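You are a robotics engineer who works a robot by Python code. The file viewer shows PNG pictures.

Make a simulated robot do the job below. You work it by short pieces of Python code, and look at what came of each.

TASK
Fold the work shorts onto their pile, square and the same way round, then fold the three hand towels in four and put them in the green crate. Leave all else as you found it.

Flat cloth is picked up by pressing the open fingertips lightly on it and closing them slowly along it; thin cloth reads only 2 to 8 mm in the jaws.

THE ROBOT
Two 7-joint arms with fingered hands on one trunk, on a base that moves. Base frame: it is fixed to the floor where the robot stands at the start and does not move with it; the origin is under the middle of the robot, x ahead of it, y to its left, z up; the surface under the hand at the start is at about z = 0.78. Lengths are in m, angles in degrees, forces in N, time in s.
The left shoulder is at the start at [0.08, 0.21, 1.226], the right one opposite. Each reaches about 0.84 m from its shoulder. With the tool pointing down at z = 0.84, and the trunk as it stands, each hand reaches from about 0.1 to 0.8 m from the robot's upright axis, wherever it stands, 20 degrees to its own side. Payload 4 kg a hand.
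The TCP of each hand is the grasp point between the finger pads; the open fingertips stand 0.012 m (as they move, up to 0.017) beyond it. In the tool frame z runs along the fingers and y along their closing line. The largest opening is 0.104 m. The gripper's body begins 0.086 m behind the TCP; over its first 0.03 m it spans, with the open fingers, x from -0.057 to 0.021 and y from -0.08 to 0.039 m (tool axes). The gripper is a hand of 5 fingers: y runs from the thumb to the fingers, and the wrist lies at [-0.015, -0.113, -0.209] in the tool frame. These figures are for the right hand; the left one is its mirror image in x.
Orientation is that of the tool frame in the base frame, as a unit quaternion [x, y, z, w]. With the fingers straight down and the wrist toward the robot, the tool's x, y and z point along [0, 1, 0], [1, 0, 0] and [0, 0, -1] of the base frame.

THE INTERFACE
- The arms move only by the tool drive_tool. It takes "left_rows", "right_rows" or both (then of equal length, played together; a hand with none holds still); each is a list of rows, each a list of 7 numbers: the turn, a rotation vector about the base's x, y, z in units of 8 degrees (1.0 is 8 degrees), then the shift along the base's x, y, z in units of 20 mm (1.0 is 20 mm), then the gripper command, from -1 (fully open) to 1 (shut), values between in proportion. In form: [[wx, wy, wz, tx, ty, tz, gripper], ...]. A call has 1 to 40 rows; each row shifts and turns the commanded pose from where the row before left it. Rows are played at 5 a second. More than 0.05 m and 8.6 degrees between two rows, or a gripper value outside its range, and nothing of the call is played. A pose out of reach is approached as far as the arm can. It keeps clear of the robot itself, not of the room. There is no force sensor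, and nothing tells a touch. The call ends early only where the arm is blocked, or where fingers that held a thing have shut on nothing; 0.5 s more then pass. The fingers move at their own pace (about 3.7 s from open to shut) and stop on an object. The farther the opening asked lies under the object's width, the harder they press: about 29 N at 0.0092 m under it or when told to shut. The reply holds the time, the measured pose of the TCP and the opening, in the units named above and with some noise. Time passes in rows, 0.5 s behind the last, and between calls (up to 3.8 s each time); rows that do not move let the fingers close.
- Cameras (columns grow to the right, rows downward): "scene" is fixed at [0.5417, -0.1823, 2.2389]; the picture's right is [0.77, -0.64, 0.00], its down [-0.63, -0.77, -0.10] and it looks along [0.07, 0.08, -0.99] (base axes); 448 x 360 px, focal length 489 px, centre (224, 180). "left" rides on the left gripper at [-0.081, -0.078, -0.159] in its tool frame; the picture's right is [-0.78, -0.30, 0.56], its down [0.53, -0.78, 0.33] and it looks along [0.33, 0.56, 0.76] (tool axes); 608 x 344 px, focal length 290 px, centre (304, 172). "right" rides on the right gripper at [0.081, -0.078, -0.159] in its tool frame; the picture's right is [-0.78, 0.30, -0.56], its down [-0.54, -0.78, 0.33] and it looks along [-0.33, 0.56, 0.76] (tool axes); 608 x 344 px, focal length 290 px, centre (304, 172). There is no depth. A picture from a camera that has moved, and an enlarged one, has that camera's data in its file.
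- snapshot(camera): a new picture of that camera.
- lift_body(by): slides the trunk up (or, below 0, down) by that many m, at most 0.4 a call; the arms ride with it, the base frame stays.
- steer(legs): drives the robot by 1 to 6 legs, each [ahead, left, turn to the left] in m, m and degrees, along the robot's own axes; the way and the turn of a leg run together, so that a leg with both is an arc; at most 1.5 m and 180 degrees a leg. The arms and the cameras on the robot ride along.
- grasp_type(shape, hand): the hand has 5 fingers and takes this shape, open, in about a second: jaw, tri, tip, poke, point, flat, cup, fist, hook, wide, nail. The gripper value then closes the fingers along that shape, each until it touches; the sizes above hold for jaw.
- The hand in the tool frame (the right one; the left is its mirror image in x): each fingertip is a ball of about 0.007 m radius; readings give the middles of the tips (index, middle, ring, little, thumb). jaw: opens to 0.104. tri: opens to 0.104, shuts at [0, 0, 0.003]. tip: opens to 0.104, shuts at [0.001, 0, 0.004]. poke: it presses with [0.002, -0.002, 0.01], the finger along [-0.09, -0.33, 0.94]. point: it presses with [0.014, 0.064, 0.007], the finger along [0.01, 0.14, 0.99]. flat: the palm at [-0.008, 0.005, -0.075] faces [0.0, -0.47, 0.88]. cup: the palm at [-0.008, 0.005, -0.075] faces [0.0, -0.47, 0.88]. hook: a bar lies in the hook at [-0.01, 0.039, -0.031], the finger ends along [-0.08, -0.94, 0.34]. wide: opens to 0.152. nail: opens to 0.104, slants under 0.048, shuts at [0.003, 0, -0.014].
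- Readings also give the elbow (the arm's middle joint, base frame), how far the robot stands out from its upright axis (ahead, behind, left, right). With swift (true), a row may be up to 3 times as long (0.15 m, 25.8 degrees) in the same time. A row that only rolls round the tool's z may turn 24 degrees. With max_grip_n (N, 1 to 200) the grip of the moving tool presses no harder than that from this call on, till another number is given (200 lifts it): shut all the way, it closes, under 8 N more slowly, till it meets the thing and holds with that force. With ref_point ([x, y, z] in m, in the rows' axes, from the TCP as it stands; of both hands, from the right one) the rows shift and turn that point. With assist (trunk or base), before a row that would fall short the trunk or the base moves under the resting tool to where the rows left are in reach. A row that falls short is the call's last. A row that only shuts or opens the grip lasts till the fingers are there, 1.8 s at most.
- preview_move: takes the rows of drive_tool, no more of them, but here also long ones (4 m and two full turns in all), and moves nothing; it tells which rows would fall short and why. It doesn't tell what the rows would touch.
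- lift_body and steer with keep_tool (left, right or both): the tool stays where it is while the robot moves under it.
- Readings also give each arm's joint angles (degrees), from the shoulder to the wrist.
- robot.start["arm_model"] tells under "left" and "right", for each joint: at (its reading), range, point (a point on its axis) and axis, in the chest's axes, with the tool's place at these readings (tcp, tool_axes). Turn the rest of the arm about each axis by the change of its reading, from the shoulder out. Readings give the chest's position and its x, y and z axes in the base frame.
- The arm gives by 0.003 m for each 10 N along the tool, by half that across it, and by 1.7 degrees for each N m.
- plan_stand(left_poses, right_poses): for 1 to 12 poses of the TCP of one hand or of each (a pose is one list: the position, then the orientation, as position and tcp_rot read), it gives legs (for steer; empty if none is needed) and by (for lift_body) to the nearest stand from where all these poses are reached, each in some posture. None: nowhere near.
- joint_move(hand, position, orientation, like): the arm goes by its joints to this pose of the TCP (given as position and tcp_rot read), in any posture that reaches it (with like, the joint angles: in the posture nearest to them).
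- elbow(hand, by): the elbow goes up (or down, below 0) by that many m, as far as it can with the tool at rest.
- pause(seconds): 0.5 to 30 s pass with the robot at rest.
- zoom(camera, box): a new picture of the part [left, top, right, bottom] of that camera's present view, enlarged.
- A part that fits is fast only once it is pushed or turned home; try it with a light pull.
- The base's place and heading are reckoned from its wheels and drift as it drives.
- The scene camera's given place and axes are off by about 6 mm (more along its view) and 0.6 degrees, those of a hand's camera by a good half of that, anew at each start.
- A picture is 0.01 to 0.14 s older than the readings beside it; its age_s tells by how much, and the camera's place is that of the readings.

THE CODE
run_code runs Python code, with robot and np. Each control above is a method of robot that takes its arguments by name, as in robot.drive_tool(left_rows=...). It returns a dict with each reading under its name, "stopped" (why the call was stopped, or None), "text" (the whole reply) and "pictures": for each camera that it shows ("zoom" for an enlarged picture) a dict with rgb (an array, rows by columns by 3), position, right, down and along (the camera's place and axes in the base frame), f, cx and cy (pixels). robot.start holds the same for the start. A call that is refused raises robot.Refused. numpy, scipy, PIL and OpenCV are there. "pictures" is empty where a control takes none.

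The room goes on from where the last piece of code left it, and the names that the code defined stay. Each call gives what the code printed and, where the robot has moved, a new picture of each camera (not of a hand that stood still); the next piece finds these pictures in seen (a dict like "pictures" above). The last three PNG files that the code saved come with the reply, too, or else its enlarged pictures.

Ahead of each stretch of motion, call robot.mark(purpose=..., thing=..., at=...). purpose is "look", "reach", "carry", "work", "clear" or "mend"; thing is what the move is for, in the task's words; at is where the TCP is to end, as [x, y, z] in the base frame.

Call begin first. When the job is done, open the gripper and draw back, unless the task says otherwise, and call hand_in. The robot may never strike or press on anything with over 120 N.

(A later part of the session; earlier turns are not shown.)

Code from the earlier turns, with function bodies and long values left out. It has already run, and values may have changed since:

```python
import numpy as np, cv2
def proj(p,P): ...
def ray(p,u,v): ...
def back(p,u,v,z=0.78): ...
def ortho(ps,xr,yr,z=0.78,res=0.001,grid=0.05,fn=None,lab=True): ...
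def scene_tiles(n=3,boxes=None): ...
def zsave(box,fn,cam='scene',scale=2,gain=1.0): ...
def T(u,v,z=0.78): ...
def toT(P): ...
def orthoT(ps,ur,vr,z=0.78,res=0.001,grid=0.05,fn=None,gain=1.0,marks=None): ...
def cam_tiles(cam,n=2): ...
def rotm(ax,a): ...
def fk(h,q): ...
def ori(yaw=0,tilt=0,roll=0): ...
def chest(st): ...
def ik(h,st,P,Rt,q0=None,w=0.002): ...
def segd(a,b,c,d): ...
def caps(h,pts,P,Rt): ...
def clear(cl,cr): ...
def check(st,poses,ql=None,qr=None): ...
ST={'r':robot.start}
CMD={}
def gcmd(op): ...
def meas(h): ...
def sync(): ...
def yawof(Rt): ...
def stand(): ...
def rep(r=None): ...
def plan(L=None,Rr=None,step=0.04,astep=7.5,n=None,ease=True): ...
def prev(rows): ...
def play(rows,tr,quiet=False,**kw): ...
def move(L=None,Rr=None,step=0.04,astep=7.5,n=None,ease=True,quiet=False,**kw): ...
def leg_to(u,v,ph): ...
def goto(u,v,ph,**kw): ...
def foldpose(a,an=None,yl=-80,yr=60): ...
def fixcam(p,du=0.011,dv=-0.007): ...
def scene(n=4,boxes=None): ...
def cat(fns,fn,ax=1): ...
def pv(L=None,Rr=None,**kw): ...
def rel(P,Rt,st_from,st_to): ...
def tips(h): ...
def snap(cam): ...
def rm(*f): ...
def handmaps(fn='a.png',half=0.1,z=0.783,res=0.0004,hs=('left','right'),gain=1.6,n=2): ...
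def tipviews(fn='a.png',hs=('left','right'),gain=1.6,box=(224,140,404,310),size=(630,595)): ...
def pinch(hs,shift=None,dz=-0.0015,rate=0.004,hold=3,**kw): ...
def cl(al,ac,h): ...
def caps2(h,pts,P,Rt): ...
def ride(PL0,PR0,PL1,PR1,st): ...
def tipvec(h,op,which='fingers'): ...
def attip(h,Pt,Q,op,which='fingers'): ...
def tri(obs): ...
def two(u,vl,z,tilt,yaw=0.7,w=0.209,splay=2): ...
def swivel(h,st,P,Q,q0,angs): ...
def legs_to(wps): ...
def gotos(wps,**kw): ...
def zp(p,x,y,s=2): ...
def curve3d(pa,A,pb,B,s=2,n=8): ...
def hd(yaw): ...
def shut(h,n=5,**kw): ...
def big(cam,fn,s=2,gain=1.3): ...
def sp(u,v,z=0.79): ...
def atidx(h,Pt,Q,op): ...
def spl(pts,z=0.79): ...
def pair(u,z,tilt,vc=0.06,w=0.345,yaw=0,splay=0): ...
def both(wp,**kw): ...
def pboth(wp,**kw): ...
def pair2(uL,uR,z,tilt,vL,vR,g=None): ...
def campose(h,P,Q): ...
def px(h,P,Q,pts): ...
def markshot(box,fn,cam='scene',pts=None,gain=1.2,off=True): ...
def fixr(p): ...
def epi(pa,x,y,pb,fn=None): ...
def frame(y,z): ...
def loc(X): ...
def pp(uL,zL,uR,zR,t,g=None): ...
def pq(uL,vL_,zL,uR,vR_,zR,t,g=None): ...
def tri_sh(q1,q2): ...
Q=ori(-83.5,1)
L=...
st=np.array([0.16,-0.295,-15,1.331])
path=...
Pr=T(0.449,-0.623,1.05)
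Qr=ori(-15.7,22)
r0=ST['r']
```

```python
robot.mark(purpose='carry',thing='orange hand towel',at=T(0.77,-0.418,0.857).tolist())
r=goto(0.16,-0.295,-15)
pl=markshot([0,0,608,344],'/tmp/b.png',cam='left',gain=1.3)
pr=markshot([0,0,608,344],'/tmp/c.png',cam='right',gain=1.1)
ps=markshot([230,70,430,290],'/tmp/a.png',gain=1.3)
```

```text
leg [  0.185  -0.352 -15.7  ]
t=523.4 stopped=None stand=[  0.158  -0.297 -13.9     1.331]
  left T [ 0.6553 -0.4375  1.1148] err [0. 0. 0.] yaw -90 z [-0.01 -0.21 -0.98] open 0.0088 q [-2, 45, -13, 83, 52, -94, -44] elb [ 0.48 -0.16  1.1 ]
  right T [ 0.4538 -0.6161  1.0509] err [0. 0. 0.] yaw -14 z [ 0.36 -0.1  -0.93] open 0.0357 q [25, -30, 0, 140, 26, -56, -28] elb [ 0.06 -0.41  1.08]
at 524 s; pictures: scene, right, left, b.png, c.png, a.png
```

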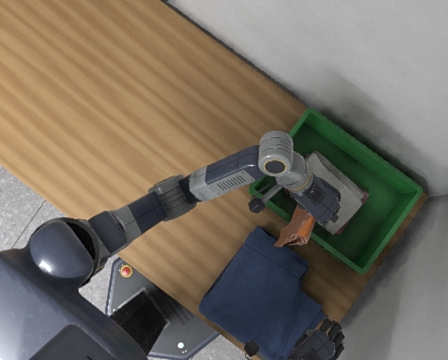

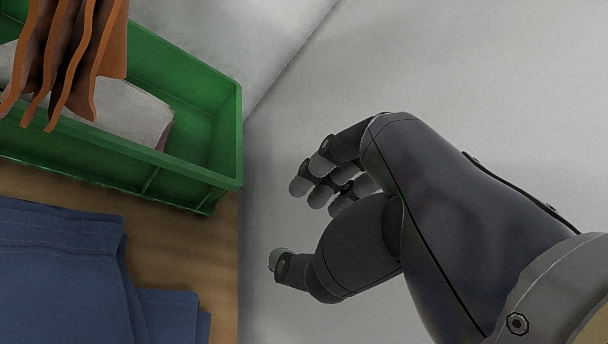

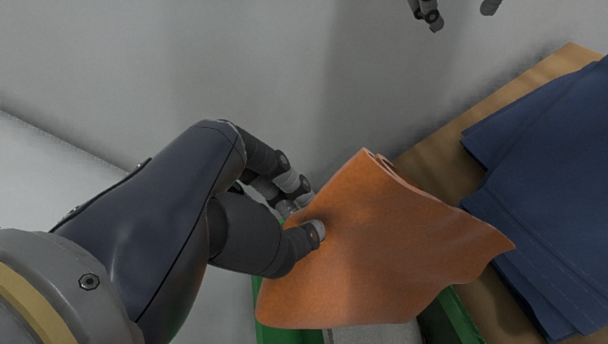

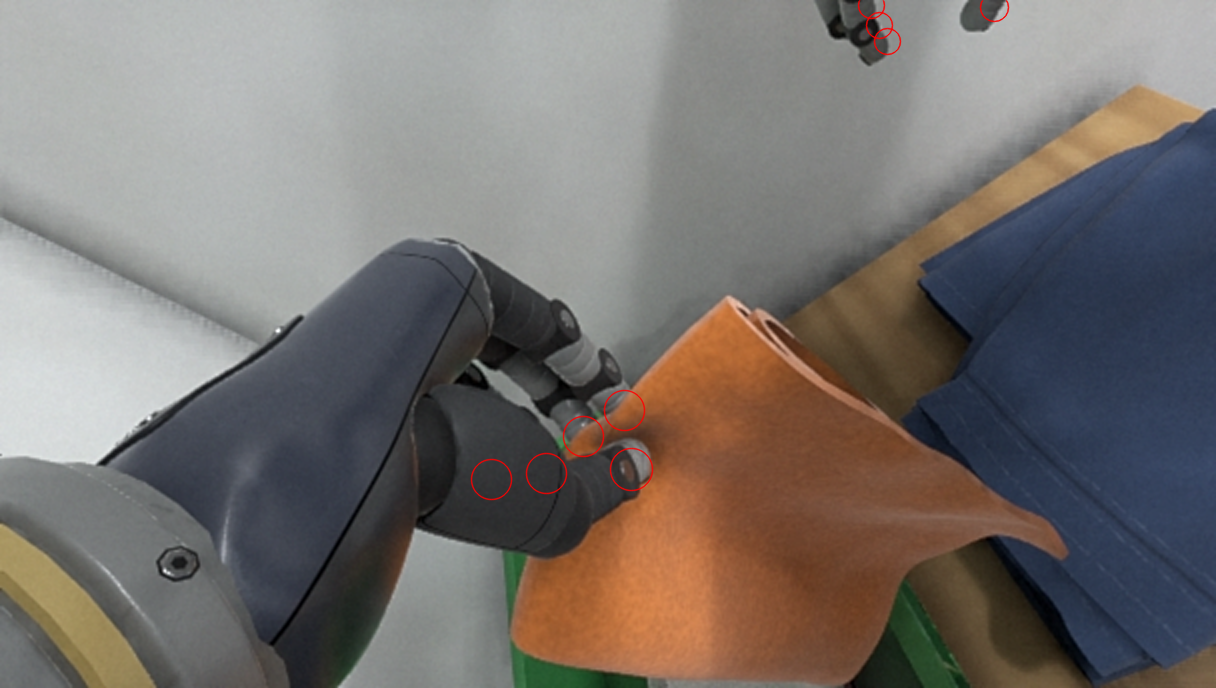

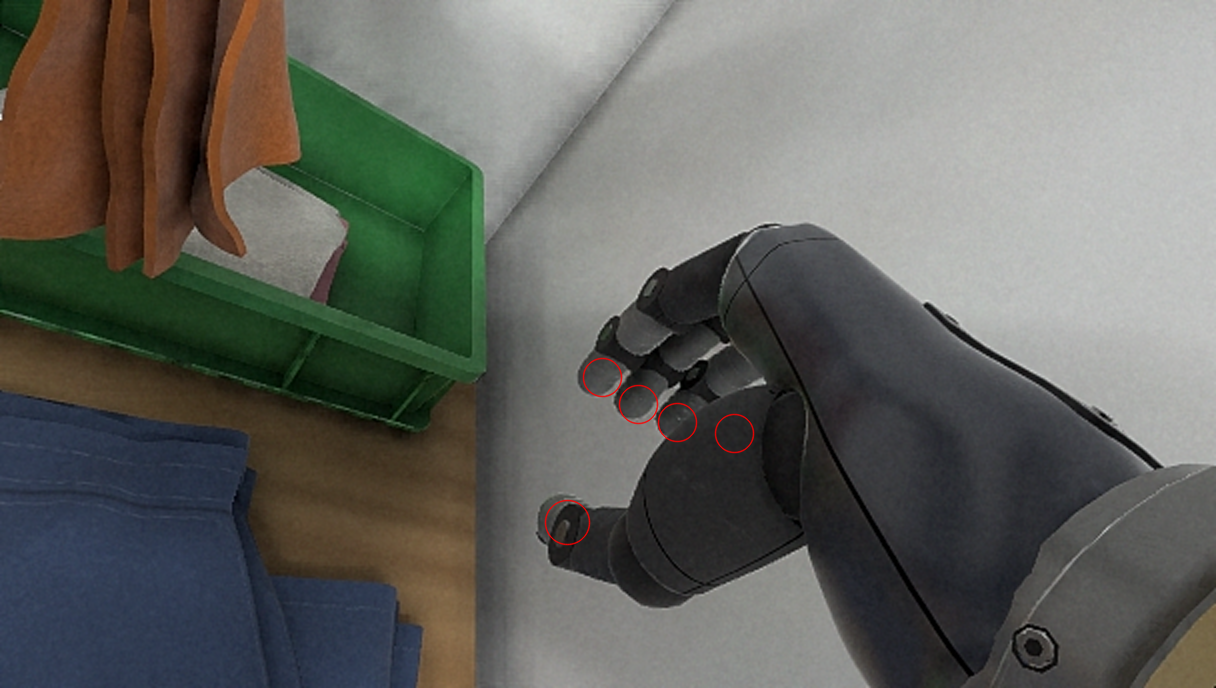

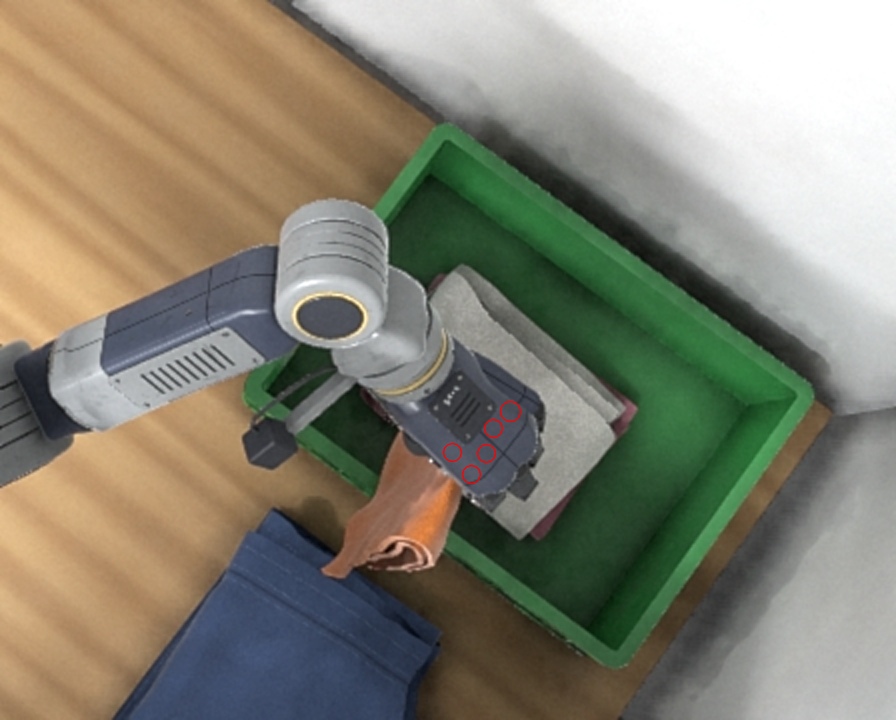

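```python
prf=fixr(pr)
for nm,a,b in [('far-right inner',(471,168),(799,395)),('near-right inner',(472,358),(615,648))]:
    A=toT(back(prf,a[0]/2,a[1]/2,0.88)); B=toT(back(ps,b[0]/2,b[1]/2,0.88)); print(nm,np.round(A,4),np.round(B,4),np.round(A-B,4))
print('white far-right R',np.round(toT(back(prf,346/2,222/2,0.815)),4),'scene',np.round(toT(back(ps,615/2,435/2,0.815)),4))
for nm,b,z in [('white near-right',(520,540),0.81),('white far-left',(460,268),0.84),('white lower far-right',(625,410),0.805),('pink near-right',(540,541),0.79),('pink far-right',(637,410),0.79),('near-left',(365,395),0.81)]:
    print(nm,np.round(toT(back(ps,b[0]/2,b[1]/2,z)),4))
print('flare corner',tri([(pl,1066/2,552/2),(ps,328/2,572/2)]))
print('apex near',tri([(pl,730/2,297/2),(ps,428/2,570/2)]))
for q in [(115,270),(150,275),(240,254),(298,160),(0,238)]:
    print(q,[np.round(toT(back(prf,q[0]/2,q[1]/2,z)),3).tolist() for z in (0.90,0.92,0.94)])
for q in [(515,645),(845,682),(905,570)]:
    print('L',q,[np.round(toT(back(pl,q[0]/2,q[1]/2,z)),3).tolist() for z in (0.90,0.92,0.94)])
```

```text
far-right inner [ 0.9301 -0.6534  0.88  ] [ 0.9052 -0.6649  0.88  ] [0.0249 0.0115 0.    ]
near-right inner [ 0.6547 -0.6641  0.88  ] [ 0.6369 -0.6626  0.88  ] [ 0.0178 -0.0016  0.    ]
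white far-right R [ 0.8319 -0.5637  0.815 ] scene [ 0.7972 -0.5716  0.815 ]
white near-right [ 0.6713 -0.5591  0.81  ]
white far-left [ 0.8299 -0.3719  0.84  ]
white lower far-right [ 0.8231 -0.5677  0.805 ]
pink near-right [ 0.684  -0.5776  0.79  ]
pink far-right [ 0.8332 -0.5792  0.79  ]
near-left [ 0.6927 -0.3729  0.81  ]
flare corner (array([ 0.54504182, -0.43885942,  0.81193339]), [0.0011, 0.0011])
apex near (array([ 0.58723813, -0.4635711 ,  1.1189739 ]), [0.0115, 0.0115])
(115, 270) [[0.597, -0.46, 0.9], [0.578, -0.464, 0.92], [0.559, -0.468, 0.94]]
(150, 275) [[0.602, -0.473, 0.9], [0.583, -0.476, 0.92], [0.564, -0.478, 0.94]]
(240, 254) [[0.642, -0.503, 0.9], [0.62, -0.503, 0.92], [0.597, -0.504, 0.94]]
(298, 160) [[0.758, -0.508, 0.9], [0.727, -0.508, 0.92], [0.696, -0.508, 0.94]]
(0, 238) [[0.592, -0.42, 0.9], [0.573, -0.427, 0.92], [0.555, -0.434, 0.94]]
L (515, 645) [[0.904, -0.499, 0.9], [0.885, -0.489, 0.92], [0.867, -0.479, 0.94]]
L (845, 682) [[0.675, -0.399, 0.9], [0.669, -0.395, 0.92], [0.663, -0.391, 0.94]]
L (905, 570) [[0.62, -0.437, 0.9], [0.617, -0.431, 0.92], [0.615, -0.425, 0.94]]
at 524 s; pictures: none, as the robot has not moved
```

```python
def lp(u,v,z,t,ro=3,g=None): return (T(u,v,z),ori(-90,t,ro),g)
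L1=[lp(0.735,-0.53,1.112,18),lp(0.762,-0.572,1.07,20),lp(0.762,-0.575,1.02,21),lp(0.762,-0.535,0.992,21)]
L2=[lp(0.762,-0.477,0.942,21),lp(0.762,-0.432,0.895,21),lp(0.762,-0.407,0.863,21)]
r0=ST['r']
check(stand(),[(a[0],a[1],CMD['right'][0],CMD['right'][1]) for a in L1+L2],np.array(r0['left_joint angles']),np.array(r0['right_joint angles']))
if 'every row' in pv(L1+L2,None,step=0.025)['text']:
    r=move(L1,None,step=[0.025,0.02,0.015,0.015])
    pl=markshot([0,0,608,344],'/tmp/b.png',cam='left',gain=1.3)
    pr=markshot([0,0,300,240],'/tmp/c.png',cam='right',gain=1.3)
    ps=markshot([240,90,430,280],'/tmp/a.png',gain=1.3)
```

```text
L [ -9.  58. -11.  52.  54. -76. -57.] 0.000 0 elb [ 0.51 -0.21  1.16] | R [ 24. -29.  -2. 140.  23. -55. -26.] 0.000 0 elb [ 0.05 -0.42  1.08] clr 0.220
L [-14.  65.  -8.  29.  58. -64. -70.] 0.000 0 elb [ 0.52 -0.23  1.19] | R [ 24. -29.  -2. 140.  23. -55. -26.] 0.000 0 elb [ 0.05 -0.42  1.08] clr 0.232
L [-15.  64.  -6.  21.  61. -59. -79.] 0.000 0 elb [ 0.51 -0.24  1.18] | R [ 24. -29.  -2. 140.  23. -55. -26.] 0.000 0 elb [ 0.05 -0.42  1.08] clr 0.227
L [-11.  57.  -6.  28.  61. -62. -81.] 0.000 0 elb [ 0.5  -0.21  1.15] | R [ 24. -29.  -2. 140.  23. -55. -26.] 0.000 0 elb [ 0.05 -0.42  1.08] clr 0.244
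L [ -6.  51.  -5.  30.  63. -65. -89.] 0.000 0 elb [ 0.49 -0.18  1.13] | R [ 24. -29.  -2. 140.  23. -55. -26.] 0.000 0 elb [ 0.05 -0.42  1.08] clr 0.275
L [ -1.  49.  -3.  24.  65. -66. -99.] 0.000 0 elb [ 0.49 -0.17  1.12] | R [ 24. -29.  -2. 140.  23. -55. -26.] 0.000 0 elb [ 0.05 -0.42  1.08] clr 0.288
L [   1.   50.   -2.   16.   66.  -65. -108.] 0.000 0 elb [ 0.49 -0.16  1.12] | R [ 24. -29.  -2. 140.  23. -55. -26.] 0.000 0 elb [ 0.05 -0.42  1.08] clr 0.294
21 rows: every row is in reach
t=532.3 stopped=None stand=[  0.158  -0.297 -13.9     1.331]
  left T [ 0.7632 -0.5376  0.9918] err [ 1.2 -2.6 -0.2] yaw -91 z [ 0.05 -0.36 -0.93] open 0.0088 q [-12, 57, -6, 29, 61, -62, -80] elb [ 0.51 -0.21  1.15]
  right T [ 0.4549 -0.6193  1.0498] err [ 1.1 -3.1 -1.1] yaw -15 z [ 0.36 -0.1  -0.93] open 0.0357 q [25, -30, 0, 140, 26, -56, -28] elb [ 0.06 -0.41  1.08]
at 532 s; pictures: scene, left, b.png, c.png, a.png
```

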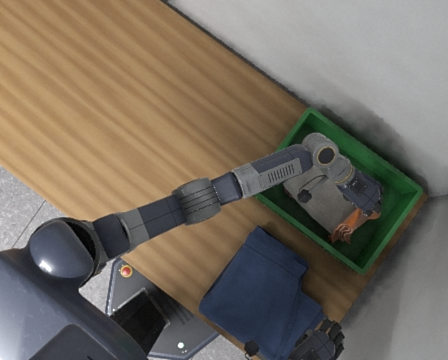

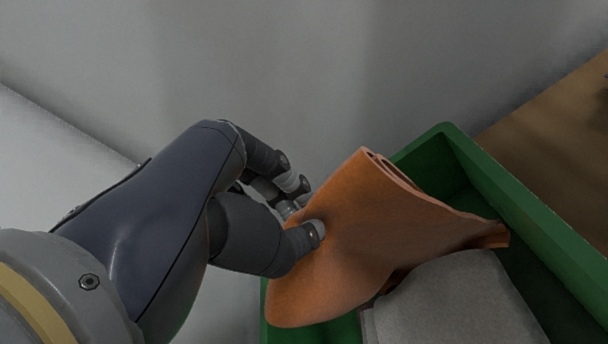

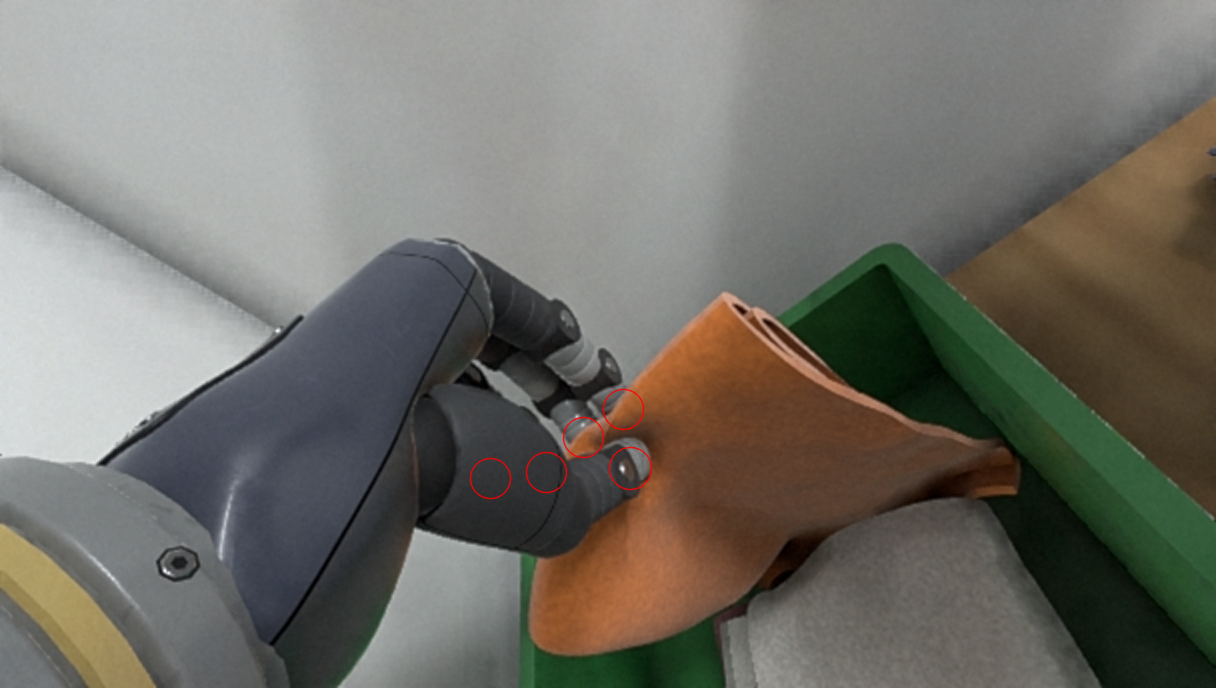

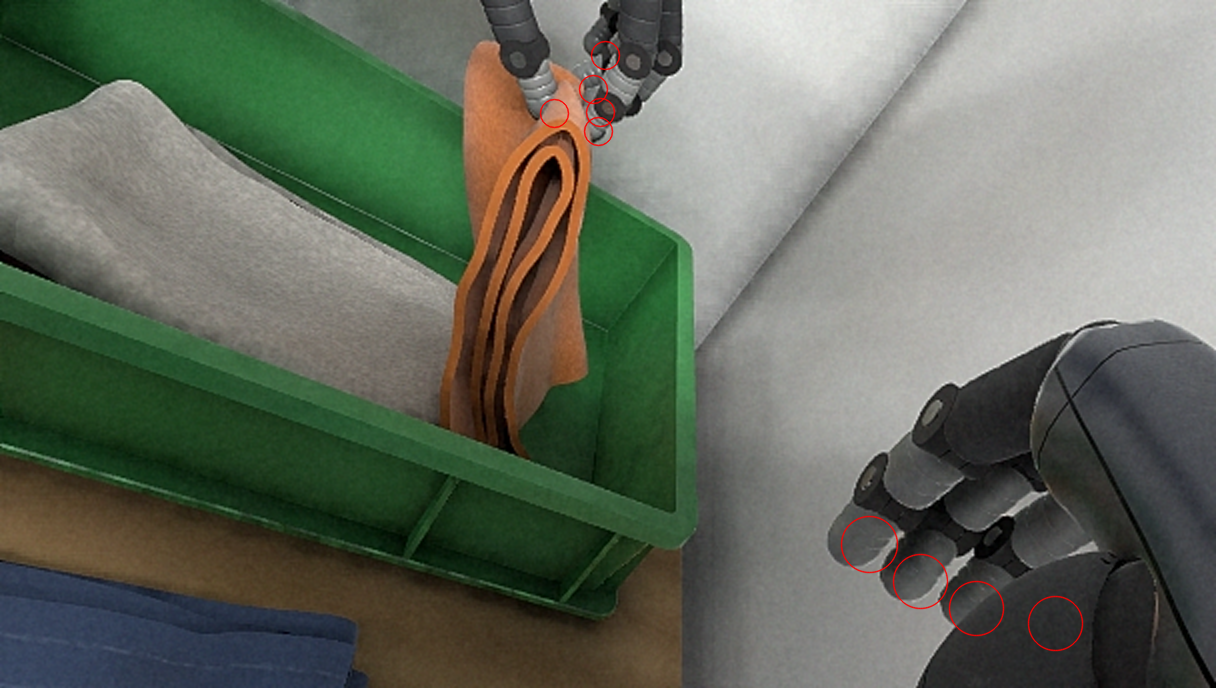

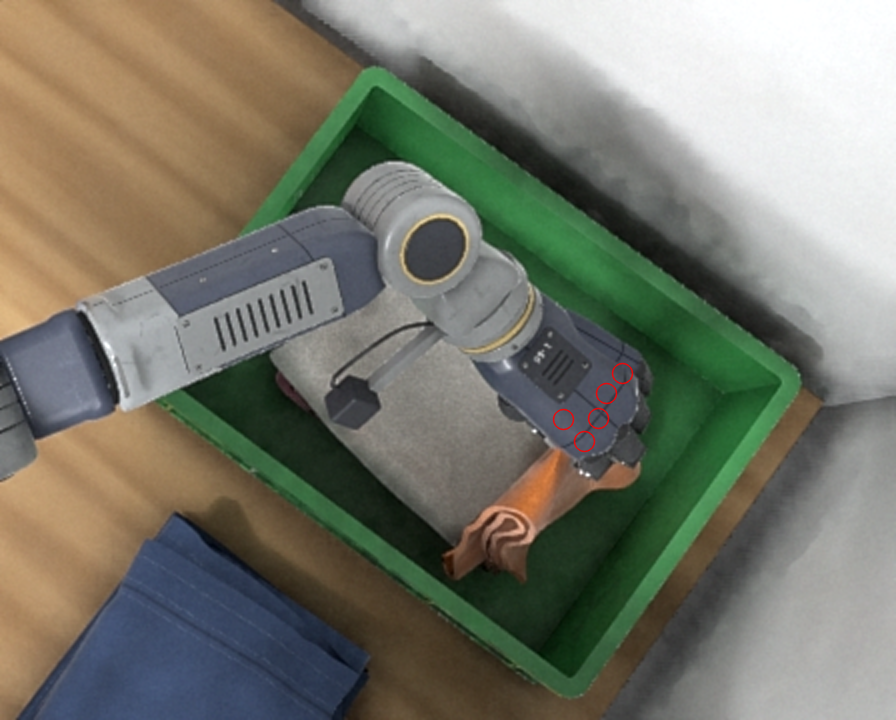

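```python
for nm,q,z in [('white near-right',(985,500),0.81),('white far-right top',(750,600),0.815),('white far lower',(727,620),0.805),('white near',(1100,684),0.812),('orange flare',(1018,492),0.80),('orange flare',(1018,492),0.79)]:
    print(nm,np.round(toT(back(pl,q[0]/2,q[1]/2,z)),4))
prf=fixr(pr)
print('apex near',tri([(pl,725/2,295/2),(prf,567/2,122/2)]))
print('apex far',tri([(pl,550/2,652/2),(prf,485/2,42/2)]))
for q in [(585,377),(528,457)]:
    print(q,[np.round(toT(back(prf,q[0]/2,q[1]/2,z)),3).tolist() for z in (0.79,0.80,0.81)])
print('white thick end',[np.round(toT(back(prf,125/2,80/2,z)),3).tolist() for z in (0.83,0.845,0.86)])
```

```text
white near-right [ 0.6844 -0.5674  0.81  ]
white far-right top [ 0.8141 -0.5707  0.815 ]
white far lower [ 0.8363 -0.5715  0.805 ]
white near [ 0.6892 -0.487   0.812 ]
orange flare [ 0.6706 -0.5694  0.8   ]
orange flare [ 0.6704 -0.5747  0.79  ]
apex near (array([ 0.70149179, -0.53658963,  1.01490361]), [0.0017, 0.0017])
apex far (array([ 0.80862614, -0.49508826,  0.97792227]), [0.0018, 0.0018])
(585, 377) [[0.848, -0.635, 0.79], [0.835, -0.632, 0.8], [0.822, -0.628, 0.81]]
(528, 457) [[0.748, -0.609, 0.79], [0.737, -0.606, 0.8], [0.727, -0.604, 0.81]]
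white thick end [[0.86, -0.356, 0.83], [0.838, -0.363, 0.845], [0.815, -0.369, 0.86]]
at 532 s; pictures: none, as the robot has not moved
```

```python
L2=[lp(0.763,-0.477,0.945,21),lp(0.763,-0.433,0.90,21),lp(0.763,-0.410,0.868,21)]
r=move(L2,None,step=[0.02,0.018,0.012])
pl=markshot([0,0,608,344],'/tmp/b.png',cam='left',gain=1.3)
pr=markshot([0,0,300,240],'/tmp/c.png',cam='right',gain=1.3)
ps=markshot([240,90,430,280],'/tmp/a.png',gain=1.3)
```

```text
t=535.2 stopped=None stand=[  0.158  -0.297 -13.9     1.331]
  left T [ 0.7633 -0.4119  0.868 ] err [ 0.3 -1.9  0. ] yaw -91 z [ 0.05 -0.36 -0.93] open 0.0082 q [0, 48, -2, 20, 65, -65, -104] elb [ 0.49 -0.16  1.12]
  right T [ 0.455  -0.619   1.0499] err [ 1.2 -2.8 -1. ] yaw -15 z [ 0.36 -0.1  -0.93] open 0.0357 q [25, -30, 0, 140, 26, -56, -28] elb [ 0.06 -0.41  1.08]
at 535 s; pictures: scene, left, b.png, c.png, a.png
```

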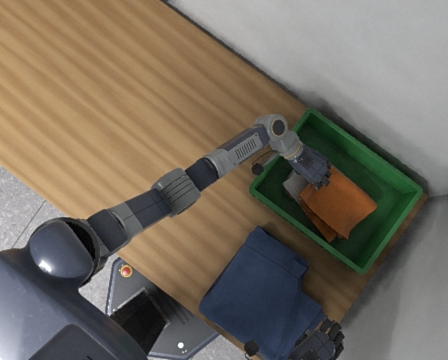

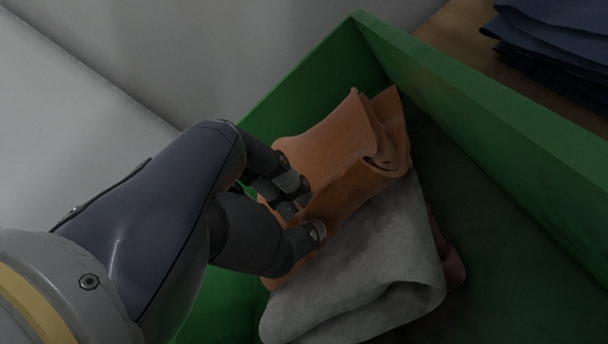

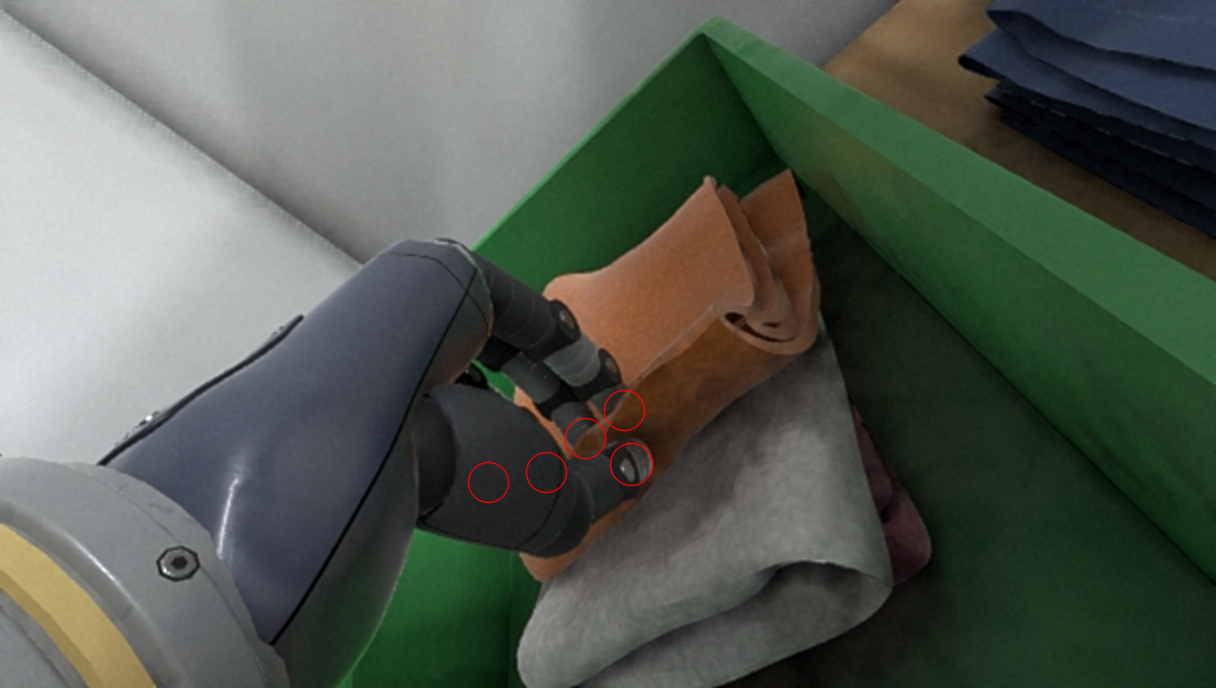

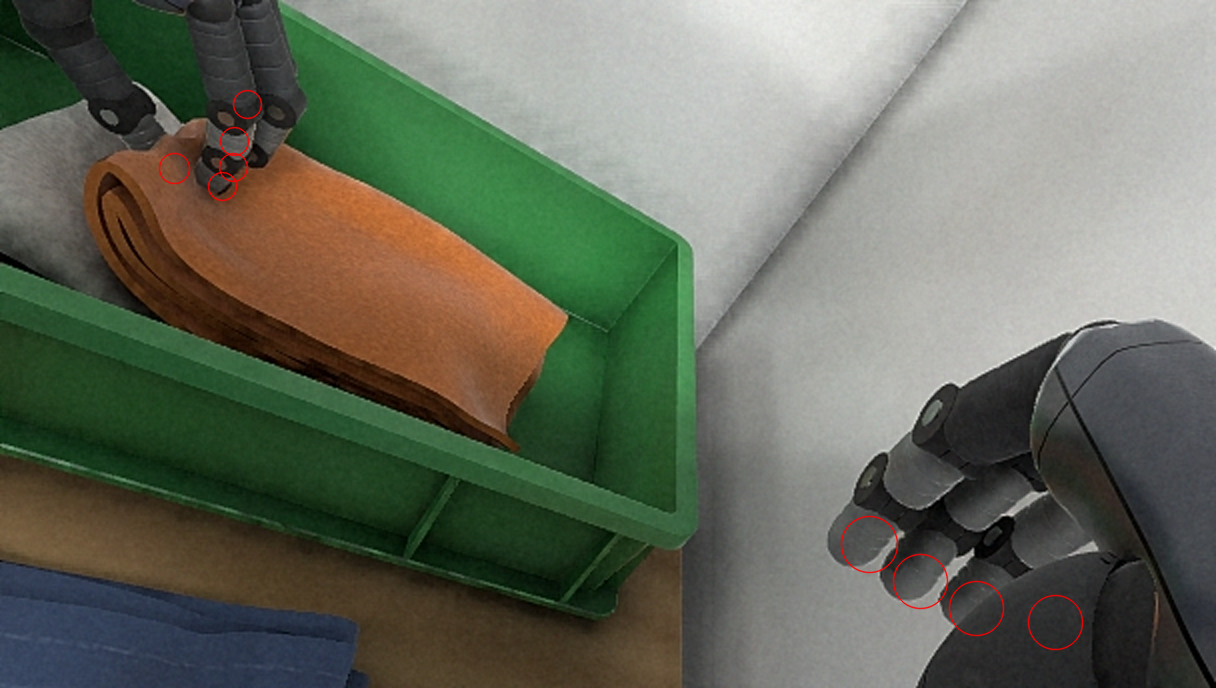

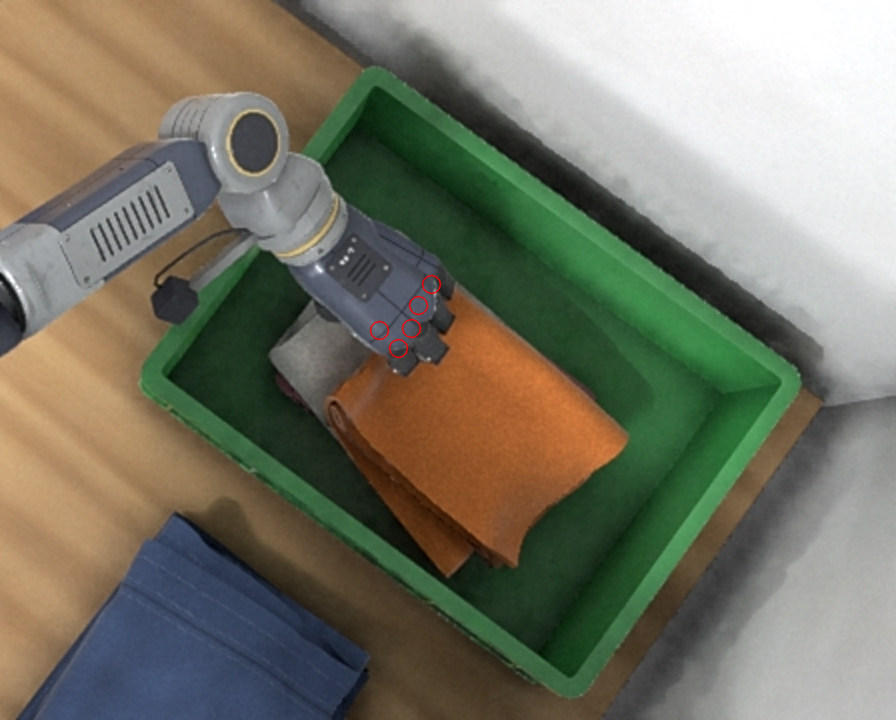

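```python
S=scene()
orthoT(S,(0.58,0.96),(-0.70,-0.25),z=0.82,fn='/tmp/a.png',gain=1.4,res=0.0005)
for nm,b,z in [('top far-right',(629,437),0.825),('top near-right',(516,568),0.825),('bottom near-right',(448,577),0.80),('bottom end',(474,548),0.80),('apex near',(328,405),0.875),('white near-left',(270,356),0.82)]:
    print(nm,np.round(toT(back(ps,b[0]/2,b[1]/2,z)),4))
print('bottom corner',[np.round(toT(back(pl,790/2,171/2,z)),3).tolist() for z in (0.79,0.80,0.81)])
print('top corner',[np.round(toT(back(pl,710/2,179/2,z)),3).tolist() for z in (0.81,0.82,0.83)])
print('white left end',[np.round(toT(back(pl,890/2,590/2,z)),3).tolist() for z in (0.81,0.82,0.83)],[np.round(toT(back(pl,525/2,680/2,z)),3).tolist() for z in (0.82,0.83,0.84)])
prf=fixr(pr)
print('top corner',tri([(pl,710/2,179/2),(prf,518/2,450/2)]),'apex',tri([(pl,718/2,307/2),(prf,105/2,160/2)]))
markshot([330,70,450,200],'/tmp/b.png',cam='left',gain=1.8)
```

```text
top far-right [ 0.8161 -0.6094  0.825 ]
top near-right [ 0.6832 -0.5981  0.825 ]
bottom near-right [ 0.6496 -0.5655  0.8   ]
bottom end [ 0.6797 -0.5686  0.8   ]
apex near [ 0.69   -0.4076  0.875 ]
white near-left [ 0.702  -0.3539  0.82  ]
bottom corner [[0.662, -0.624, 0.79], [0.663, -0.607, 0.8], [0.664, -0.589, 0.81]]
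top corner [[0.703, -0.646, 0.81], [0.702, -0.625, 0.82], [0.7, -0.604, 0.83]]
white left end [[0.716, -0.364, 0.81], [0.713, -0.36, 0.82], [0.711, -0.355, 0.83]] [[0.855, -0.384, 0.82], [0.844, -0.378, 0.83], [0.833, -0.372, 0.84]]
top corner (array([ 0.69953354, -0.59009817,  0.83723275]), [0.0005, 0.0005]) apex (array([ 0.70307841, -0.40216201,  0.89684113]), [0.0009, 0.0009])
at 535 s; pictures: a.png, b.png
```

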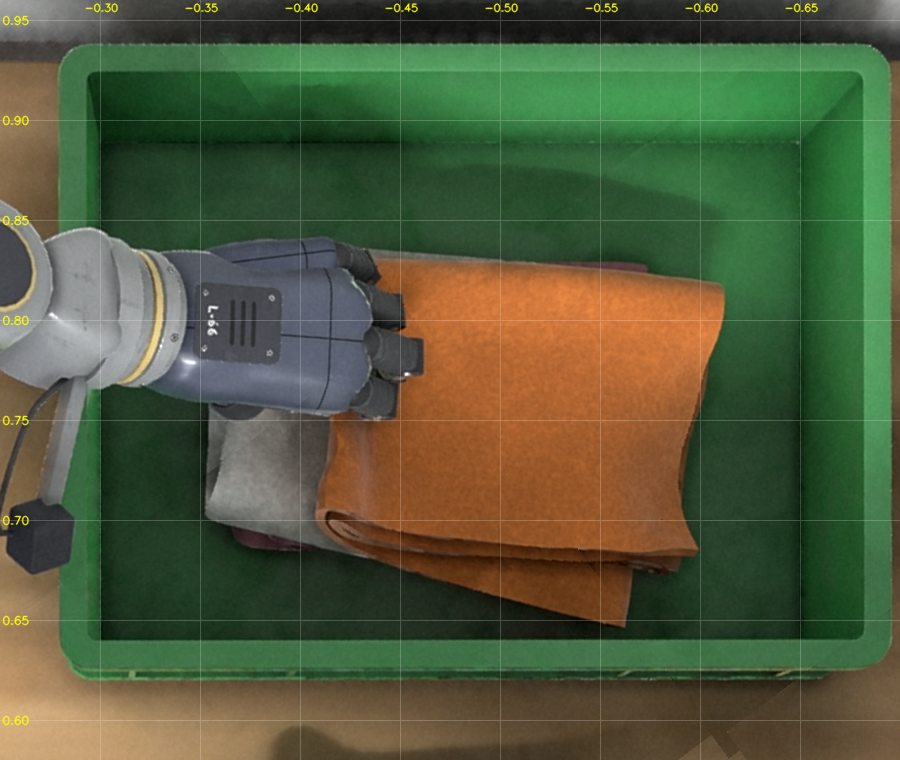

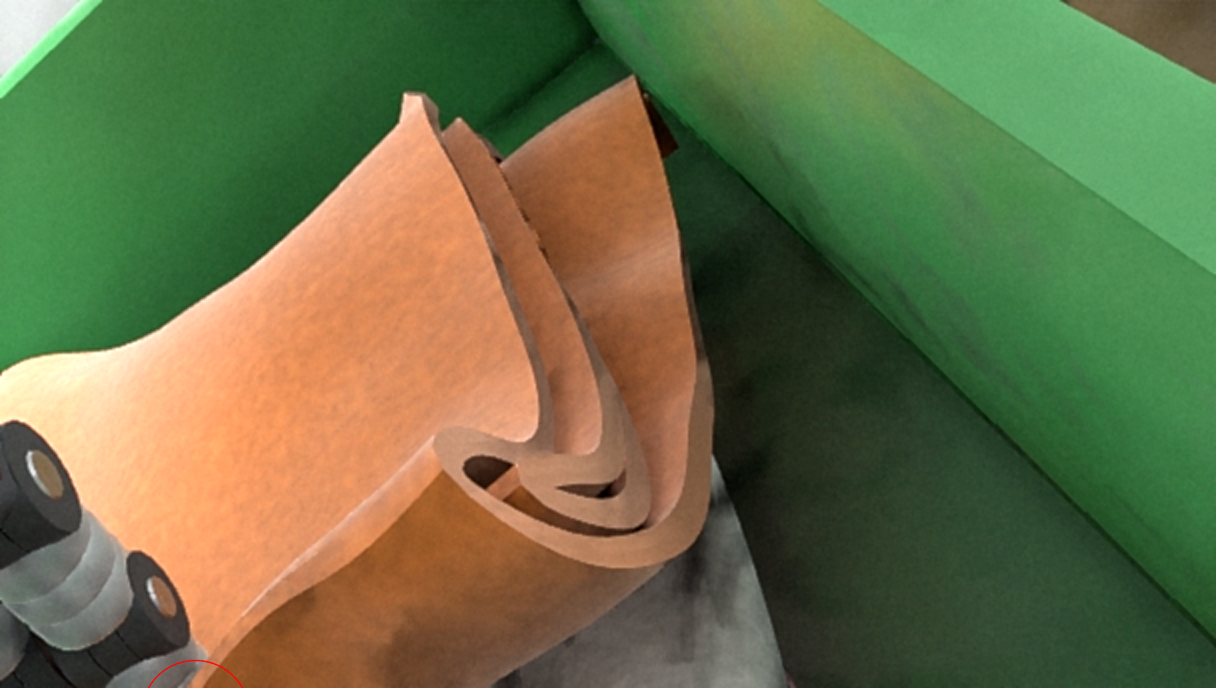

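```python
r=move([lp(0.767,-0.396,0.871,23),lp(0.771,-0.383,0.872,25)],None,step=0.008)
pl=markshot([230,40,500,344],'/tmp/b.png',cam='left',gain=1.6)
pr=markshot([0,0,300,240],'/tmp/c.png',cam='right',gain=1.3)
S=scene()
orthoT(S,(0.58,0.96),(-0.70,-0.25),z=0.82,fn='/tmp/a.png',gain=1.4,res=0.0005)
```

```text
t=536.8 stopped=None stand=[  0.158  -0.297 -13.9     1.331]
  left T [ 0.772  -0.385   0.8721] err [ 1.  -2.   0.1] yaw -91 z [ 0.05 -0.42 -0.91] open 0.0082 q [4, 50, 1, 15, 67, -69, -112] elb [ 0.5  -0.15  1.12]
  right T [ 0.4551 -0.6188  1.0499] err [ 1.2 -2.7 -1. ] yaw -15 z [ 0.36 -0.1  -0.93] open 0.0357 q [25, -30, 0, 140, 26, -56, -28] elb [ 0.06 -0.41  1.08]
at 537 s; pictures: scene, left, b.png, c.png, a.png
```

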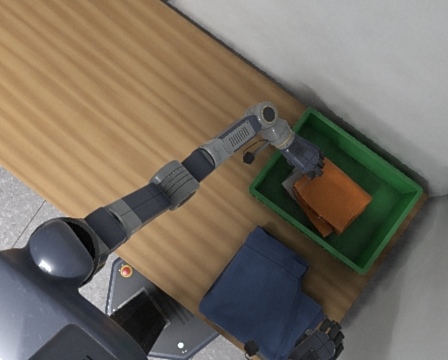

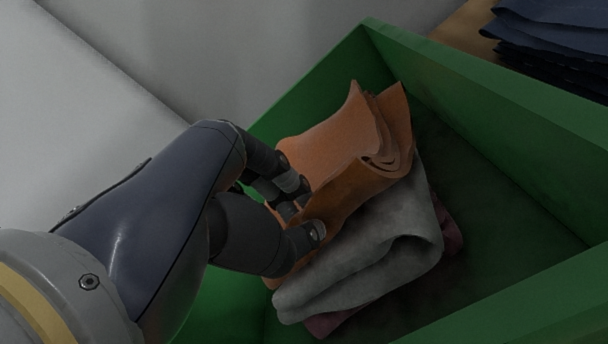

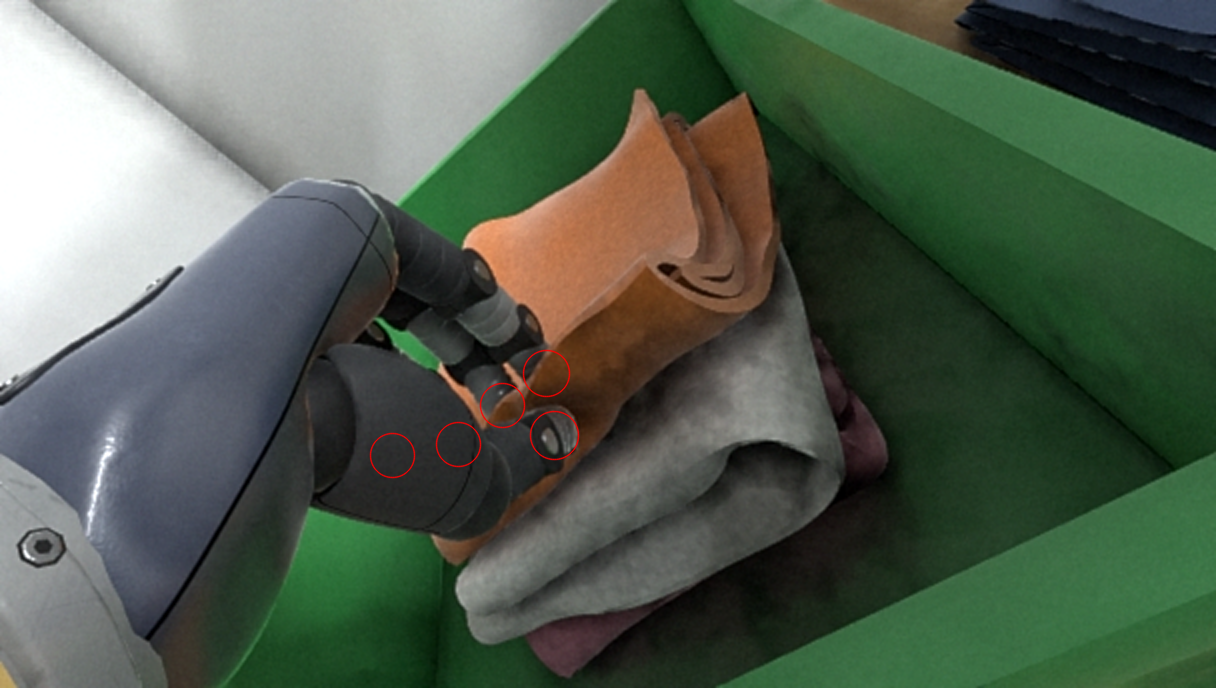

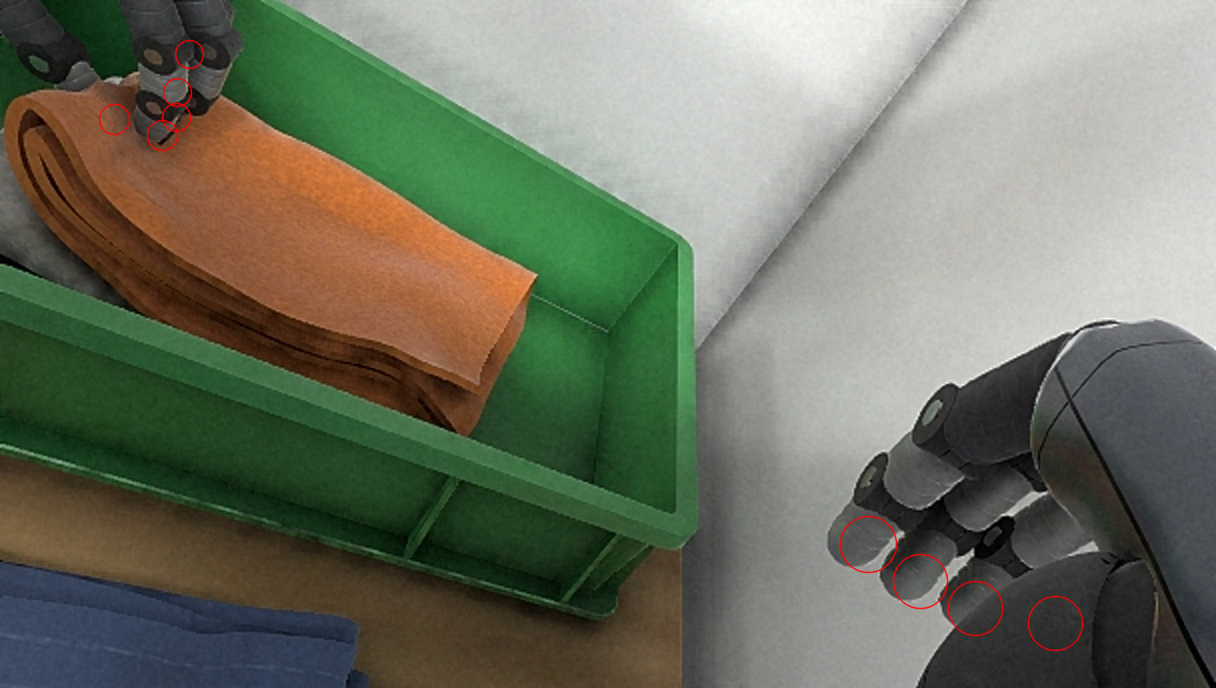

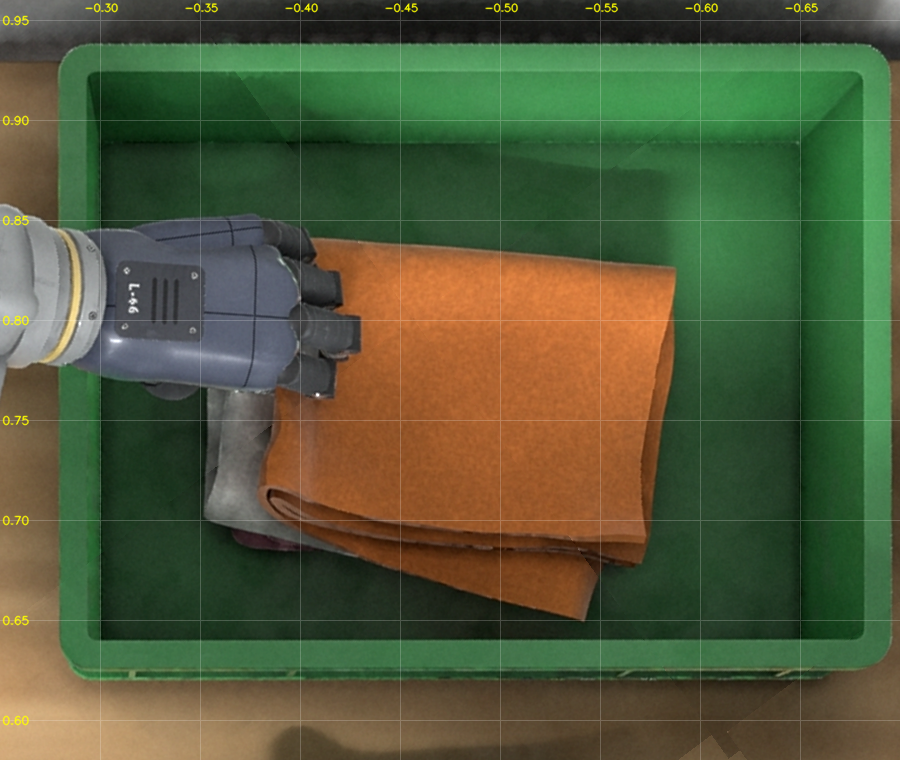

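```python
pl=markshot([340,65,440,150],'/tmp/b.png',cam='left',gain=2.0)
pr=markshot([40,80,160,170],'/tmp/c.png',cam='right',gain=1.8)
ps=markshot([295,195,365,255],'/tmp/a.png',gain=1.8)
```

```text
at 537 s; pictures: b.png, c.png, a.png
```

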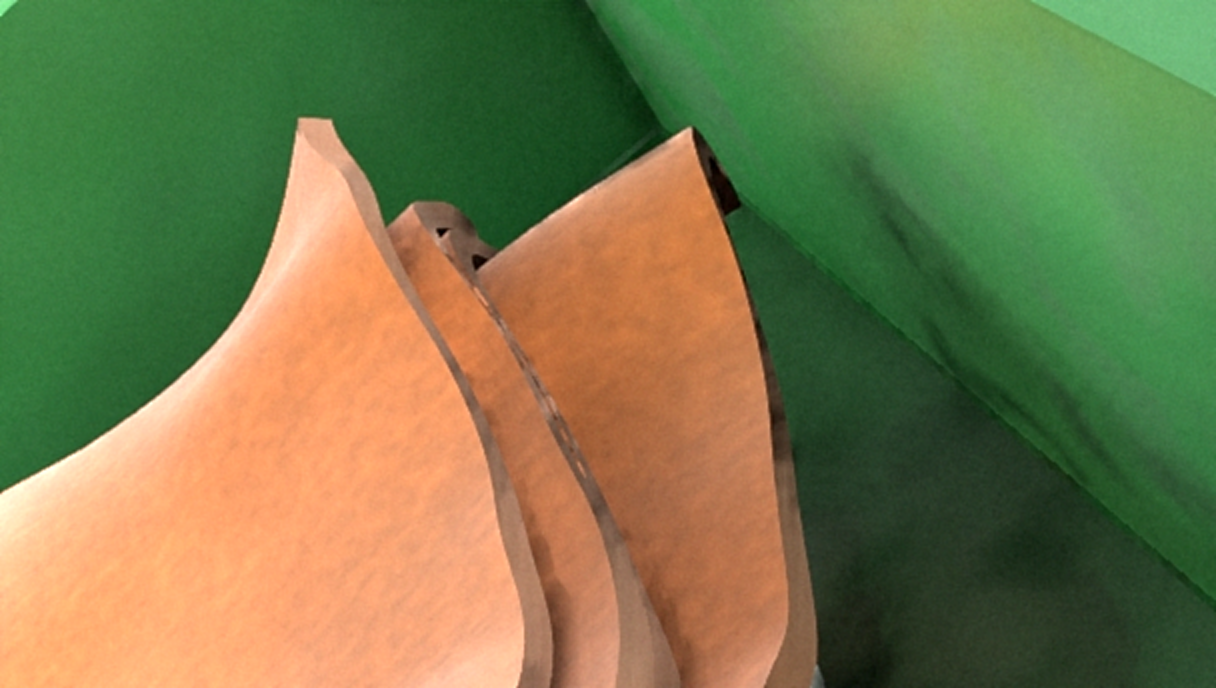

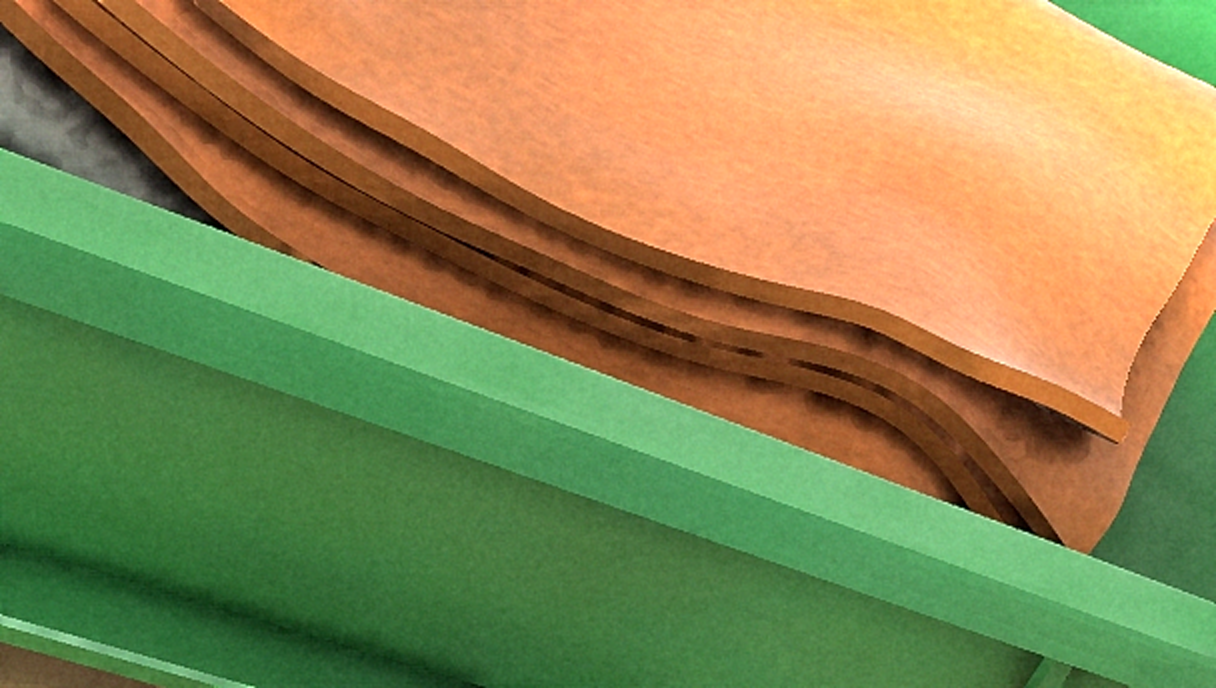

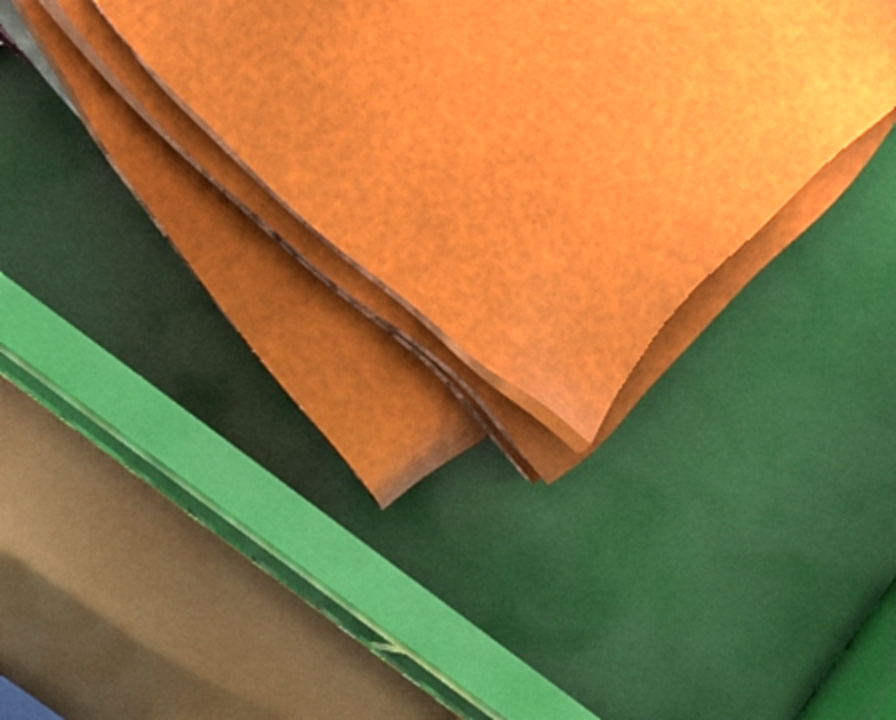

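```python
prf=fixr(pr)
A,e=tri([(pl,315/2,120/2),(prf,1122/2,430/2)]); print('top corner',A,e)
B=toT(back(ps,590/2,445/2,A[2])); d=A-B; print('offset',d)
p2=dict(ps); p2['position']=ps['position']+T(d[0],d[1],0)-T(0,0,0)
print('bend',tri([(pl,692/2,128/2),(p2,383/2,508/2)]))
print('bend inner',tri([(pl,478/2,270/2),(p2,487/2,437/2)]))
print('tip ray',[np.round(toT(back(pl,737/2,208/2,z)),3).tolist() for z in (0.785,0.79,0.80,0.81,0.82)])
print('layer3 corner ray (R)',[np.round(toT(back(prf,1085/2,552/2,z)),3).tolist() for z in (0.80,0.81,0.82)],np.round(toT(back(p2,548/2,483/2,0.81)),3))
print('bump',tri([(pl,425/2,205/2),(prf,890/2,375/2)]))
```

```text
top corner [ 0.70088285 -0.55874977  0.86532994] [0.0004, 0.0004]
offset [0.01550312 0.00523228 0.        ]
bend (array([ 0.66448326, -0.5329189 ,  0.84238034]), [0.0018, 0.0018])
bend inner (array([ 0.69379878, -0.5429941 ,  0.84064749]), [0.0025, 0.0025])
tip ray [[0.662, -0.62, 0.785], [0.662, -0.611, 0.79], [0.663, -0.591, 0.8], [0.665, -0.572, 0.81], [0.666, -0.553, 0.82]]
layer3 corner ray (R) [[0.734, -0.57, 0.8], [0.724, -0.568, 0.81], [0.713, -0.566, 0.82]] [ 0.695 -0.566  0.81 ]
bump (array([ 0.69498175, -0.52064055,  0.86146756]), [0.001, 0.001])
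at 537 s; pictures: none, as the robot has not moved
```

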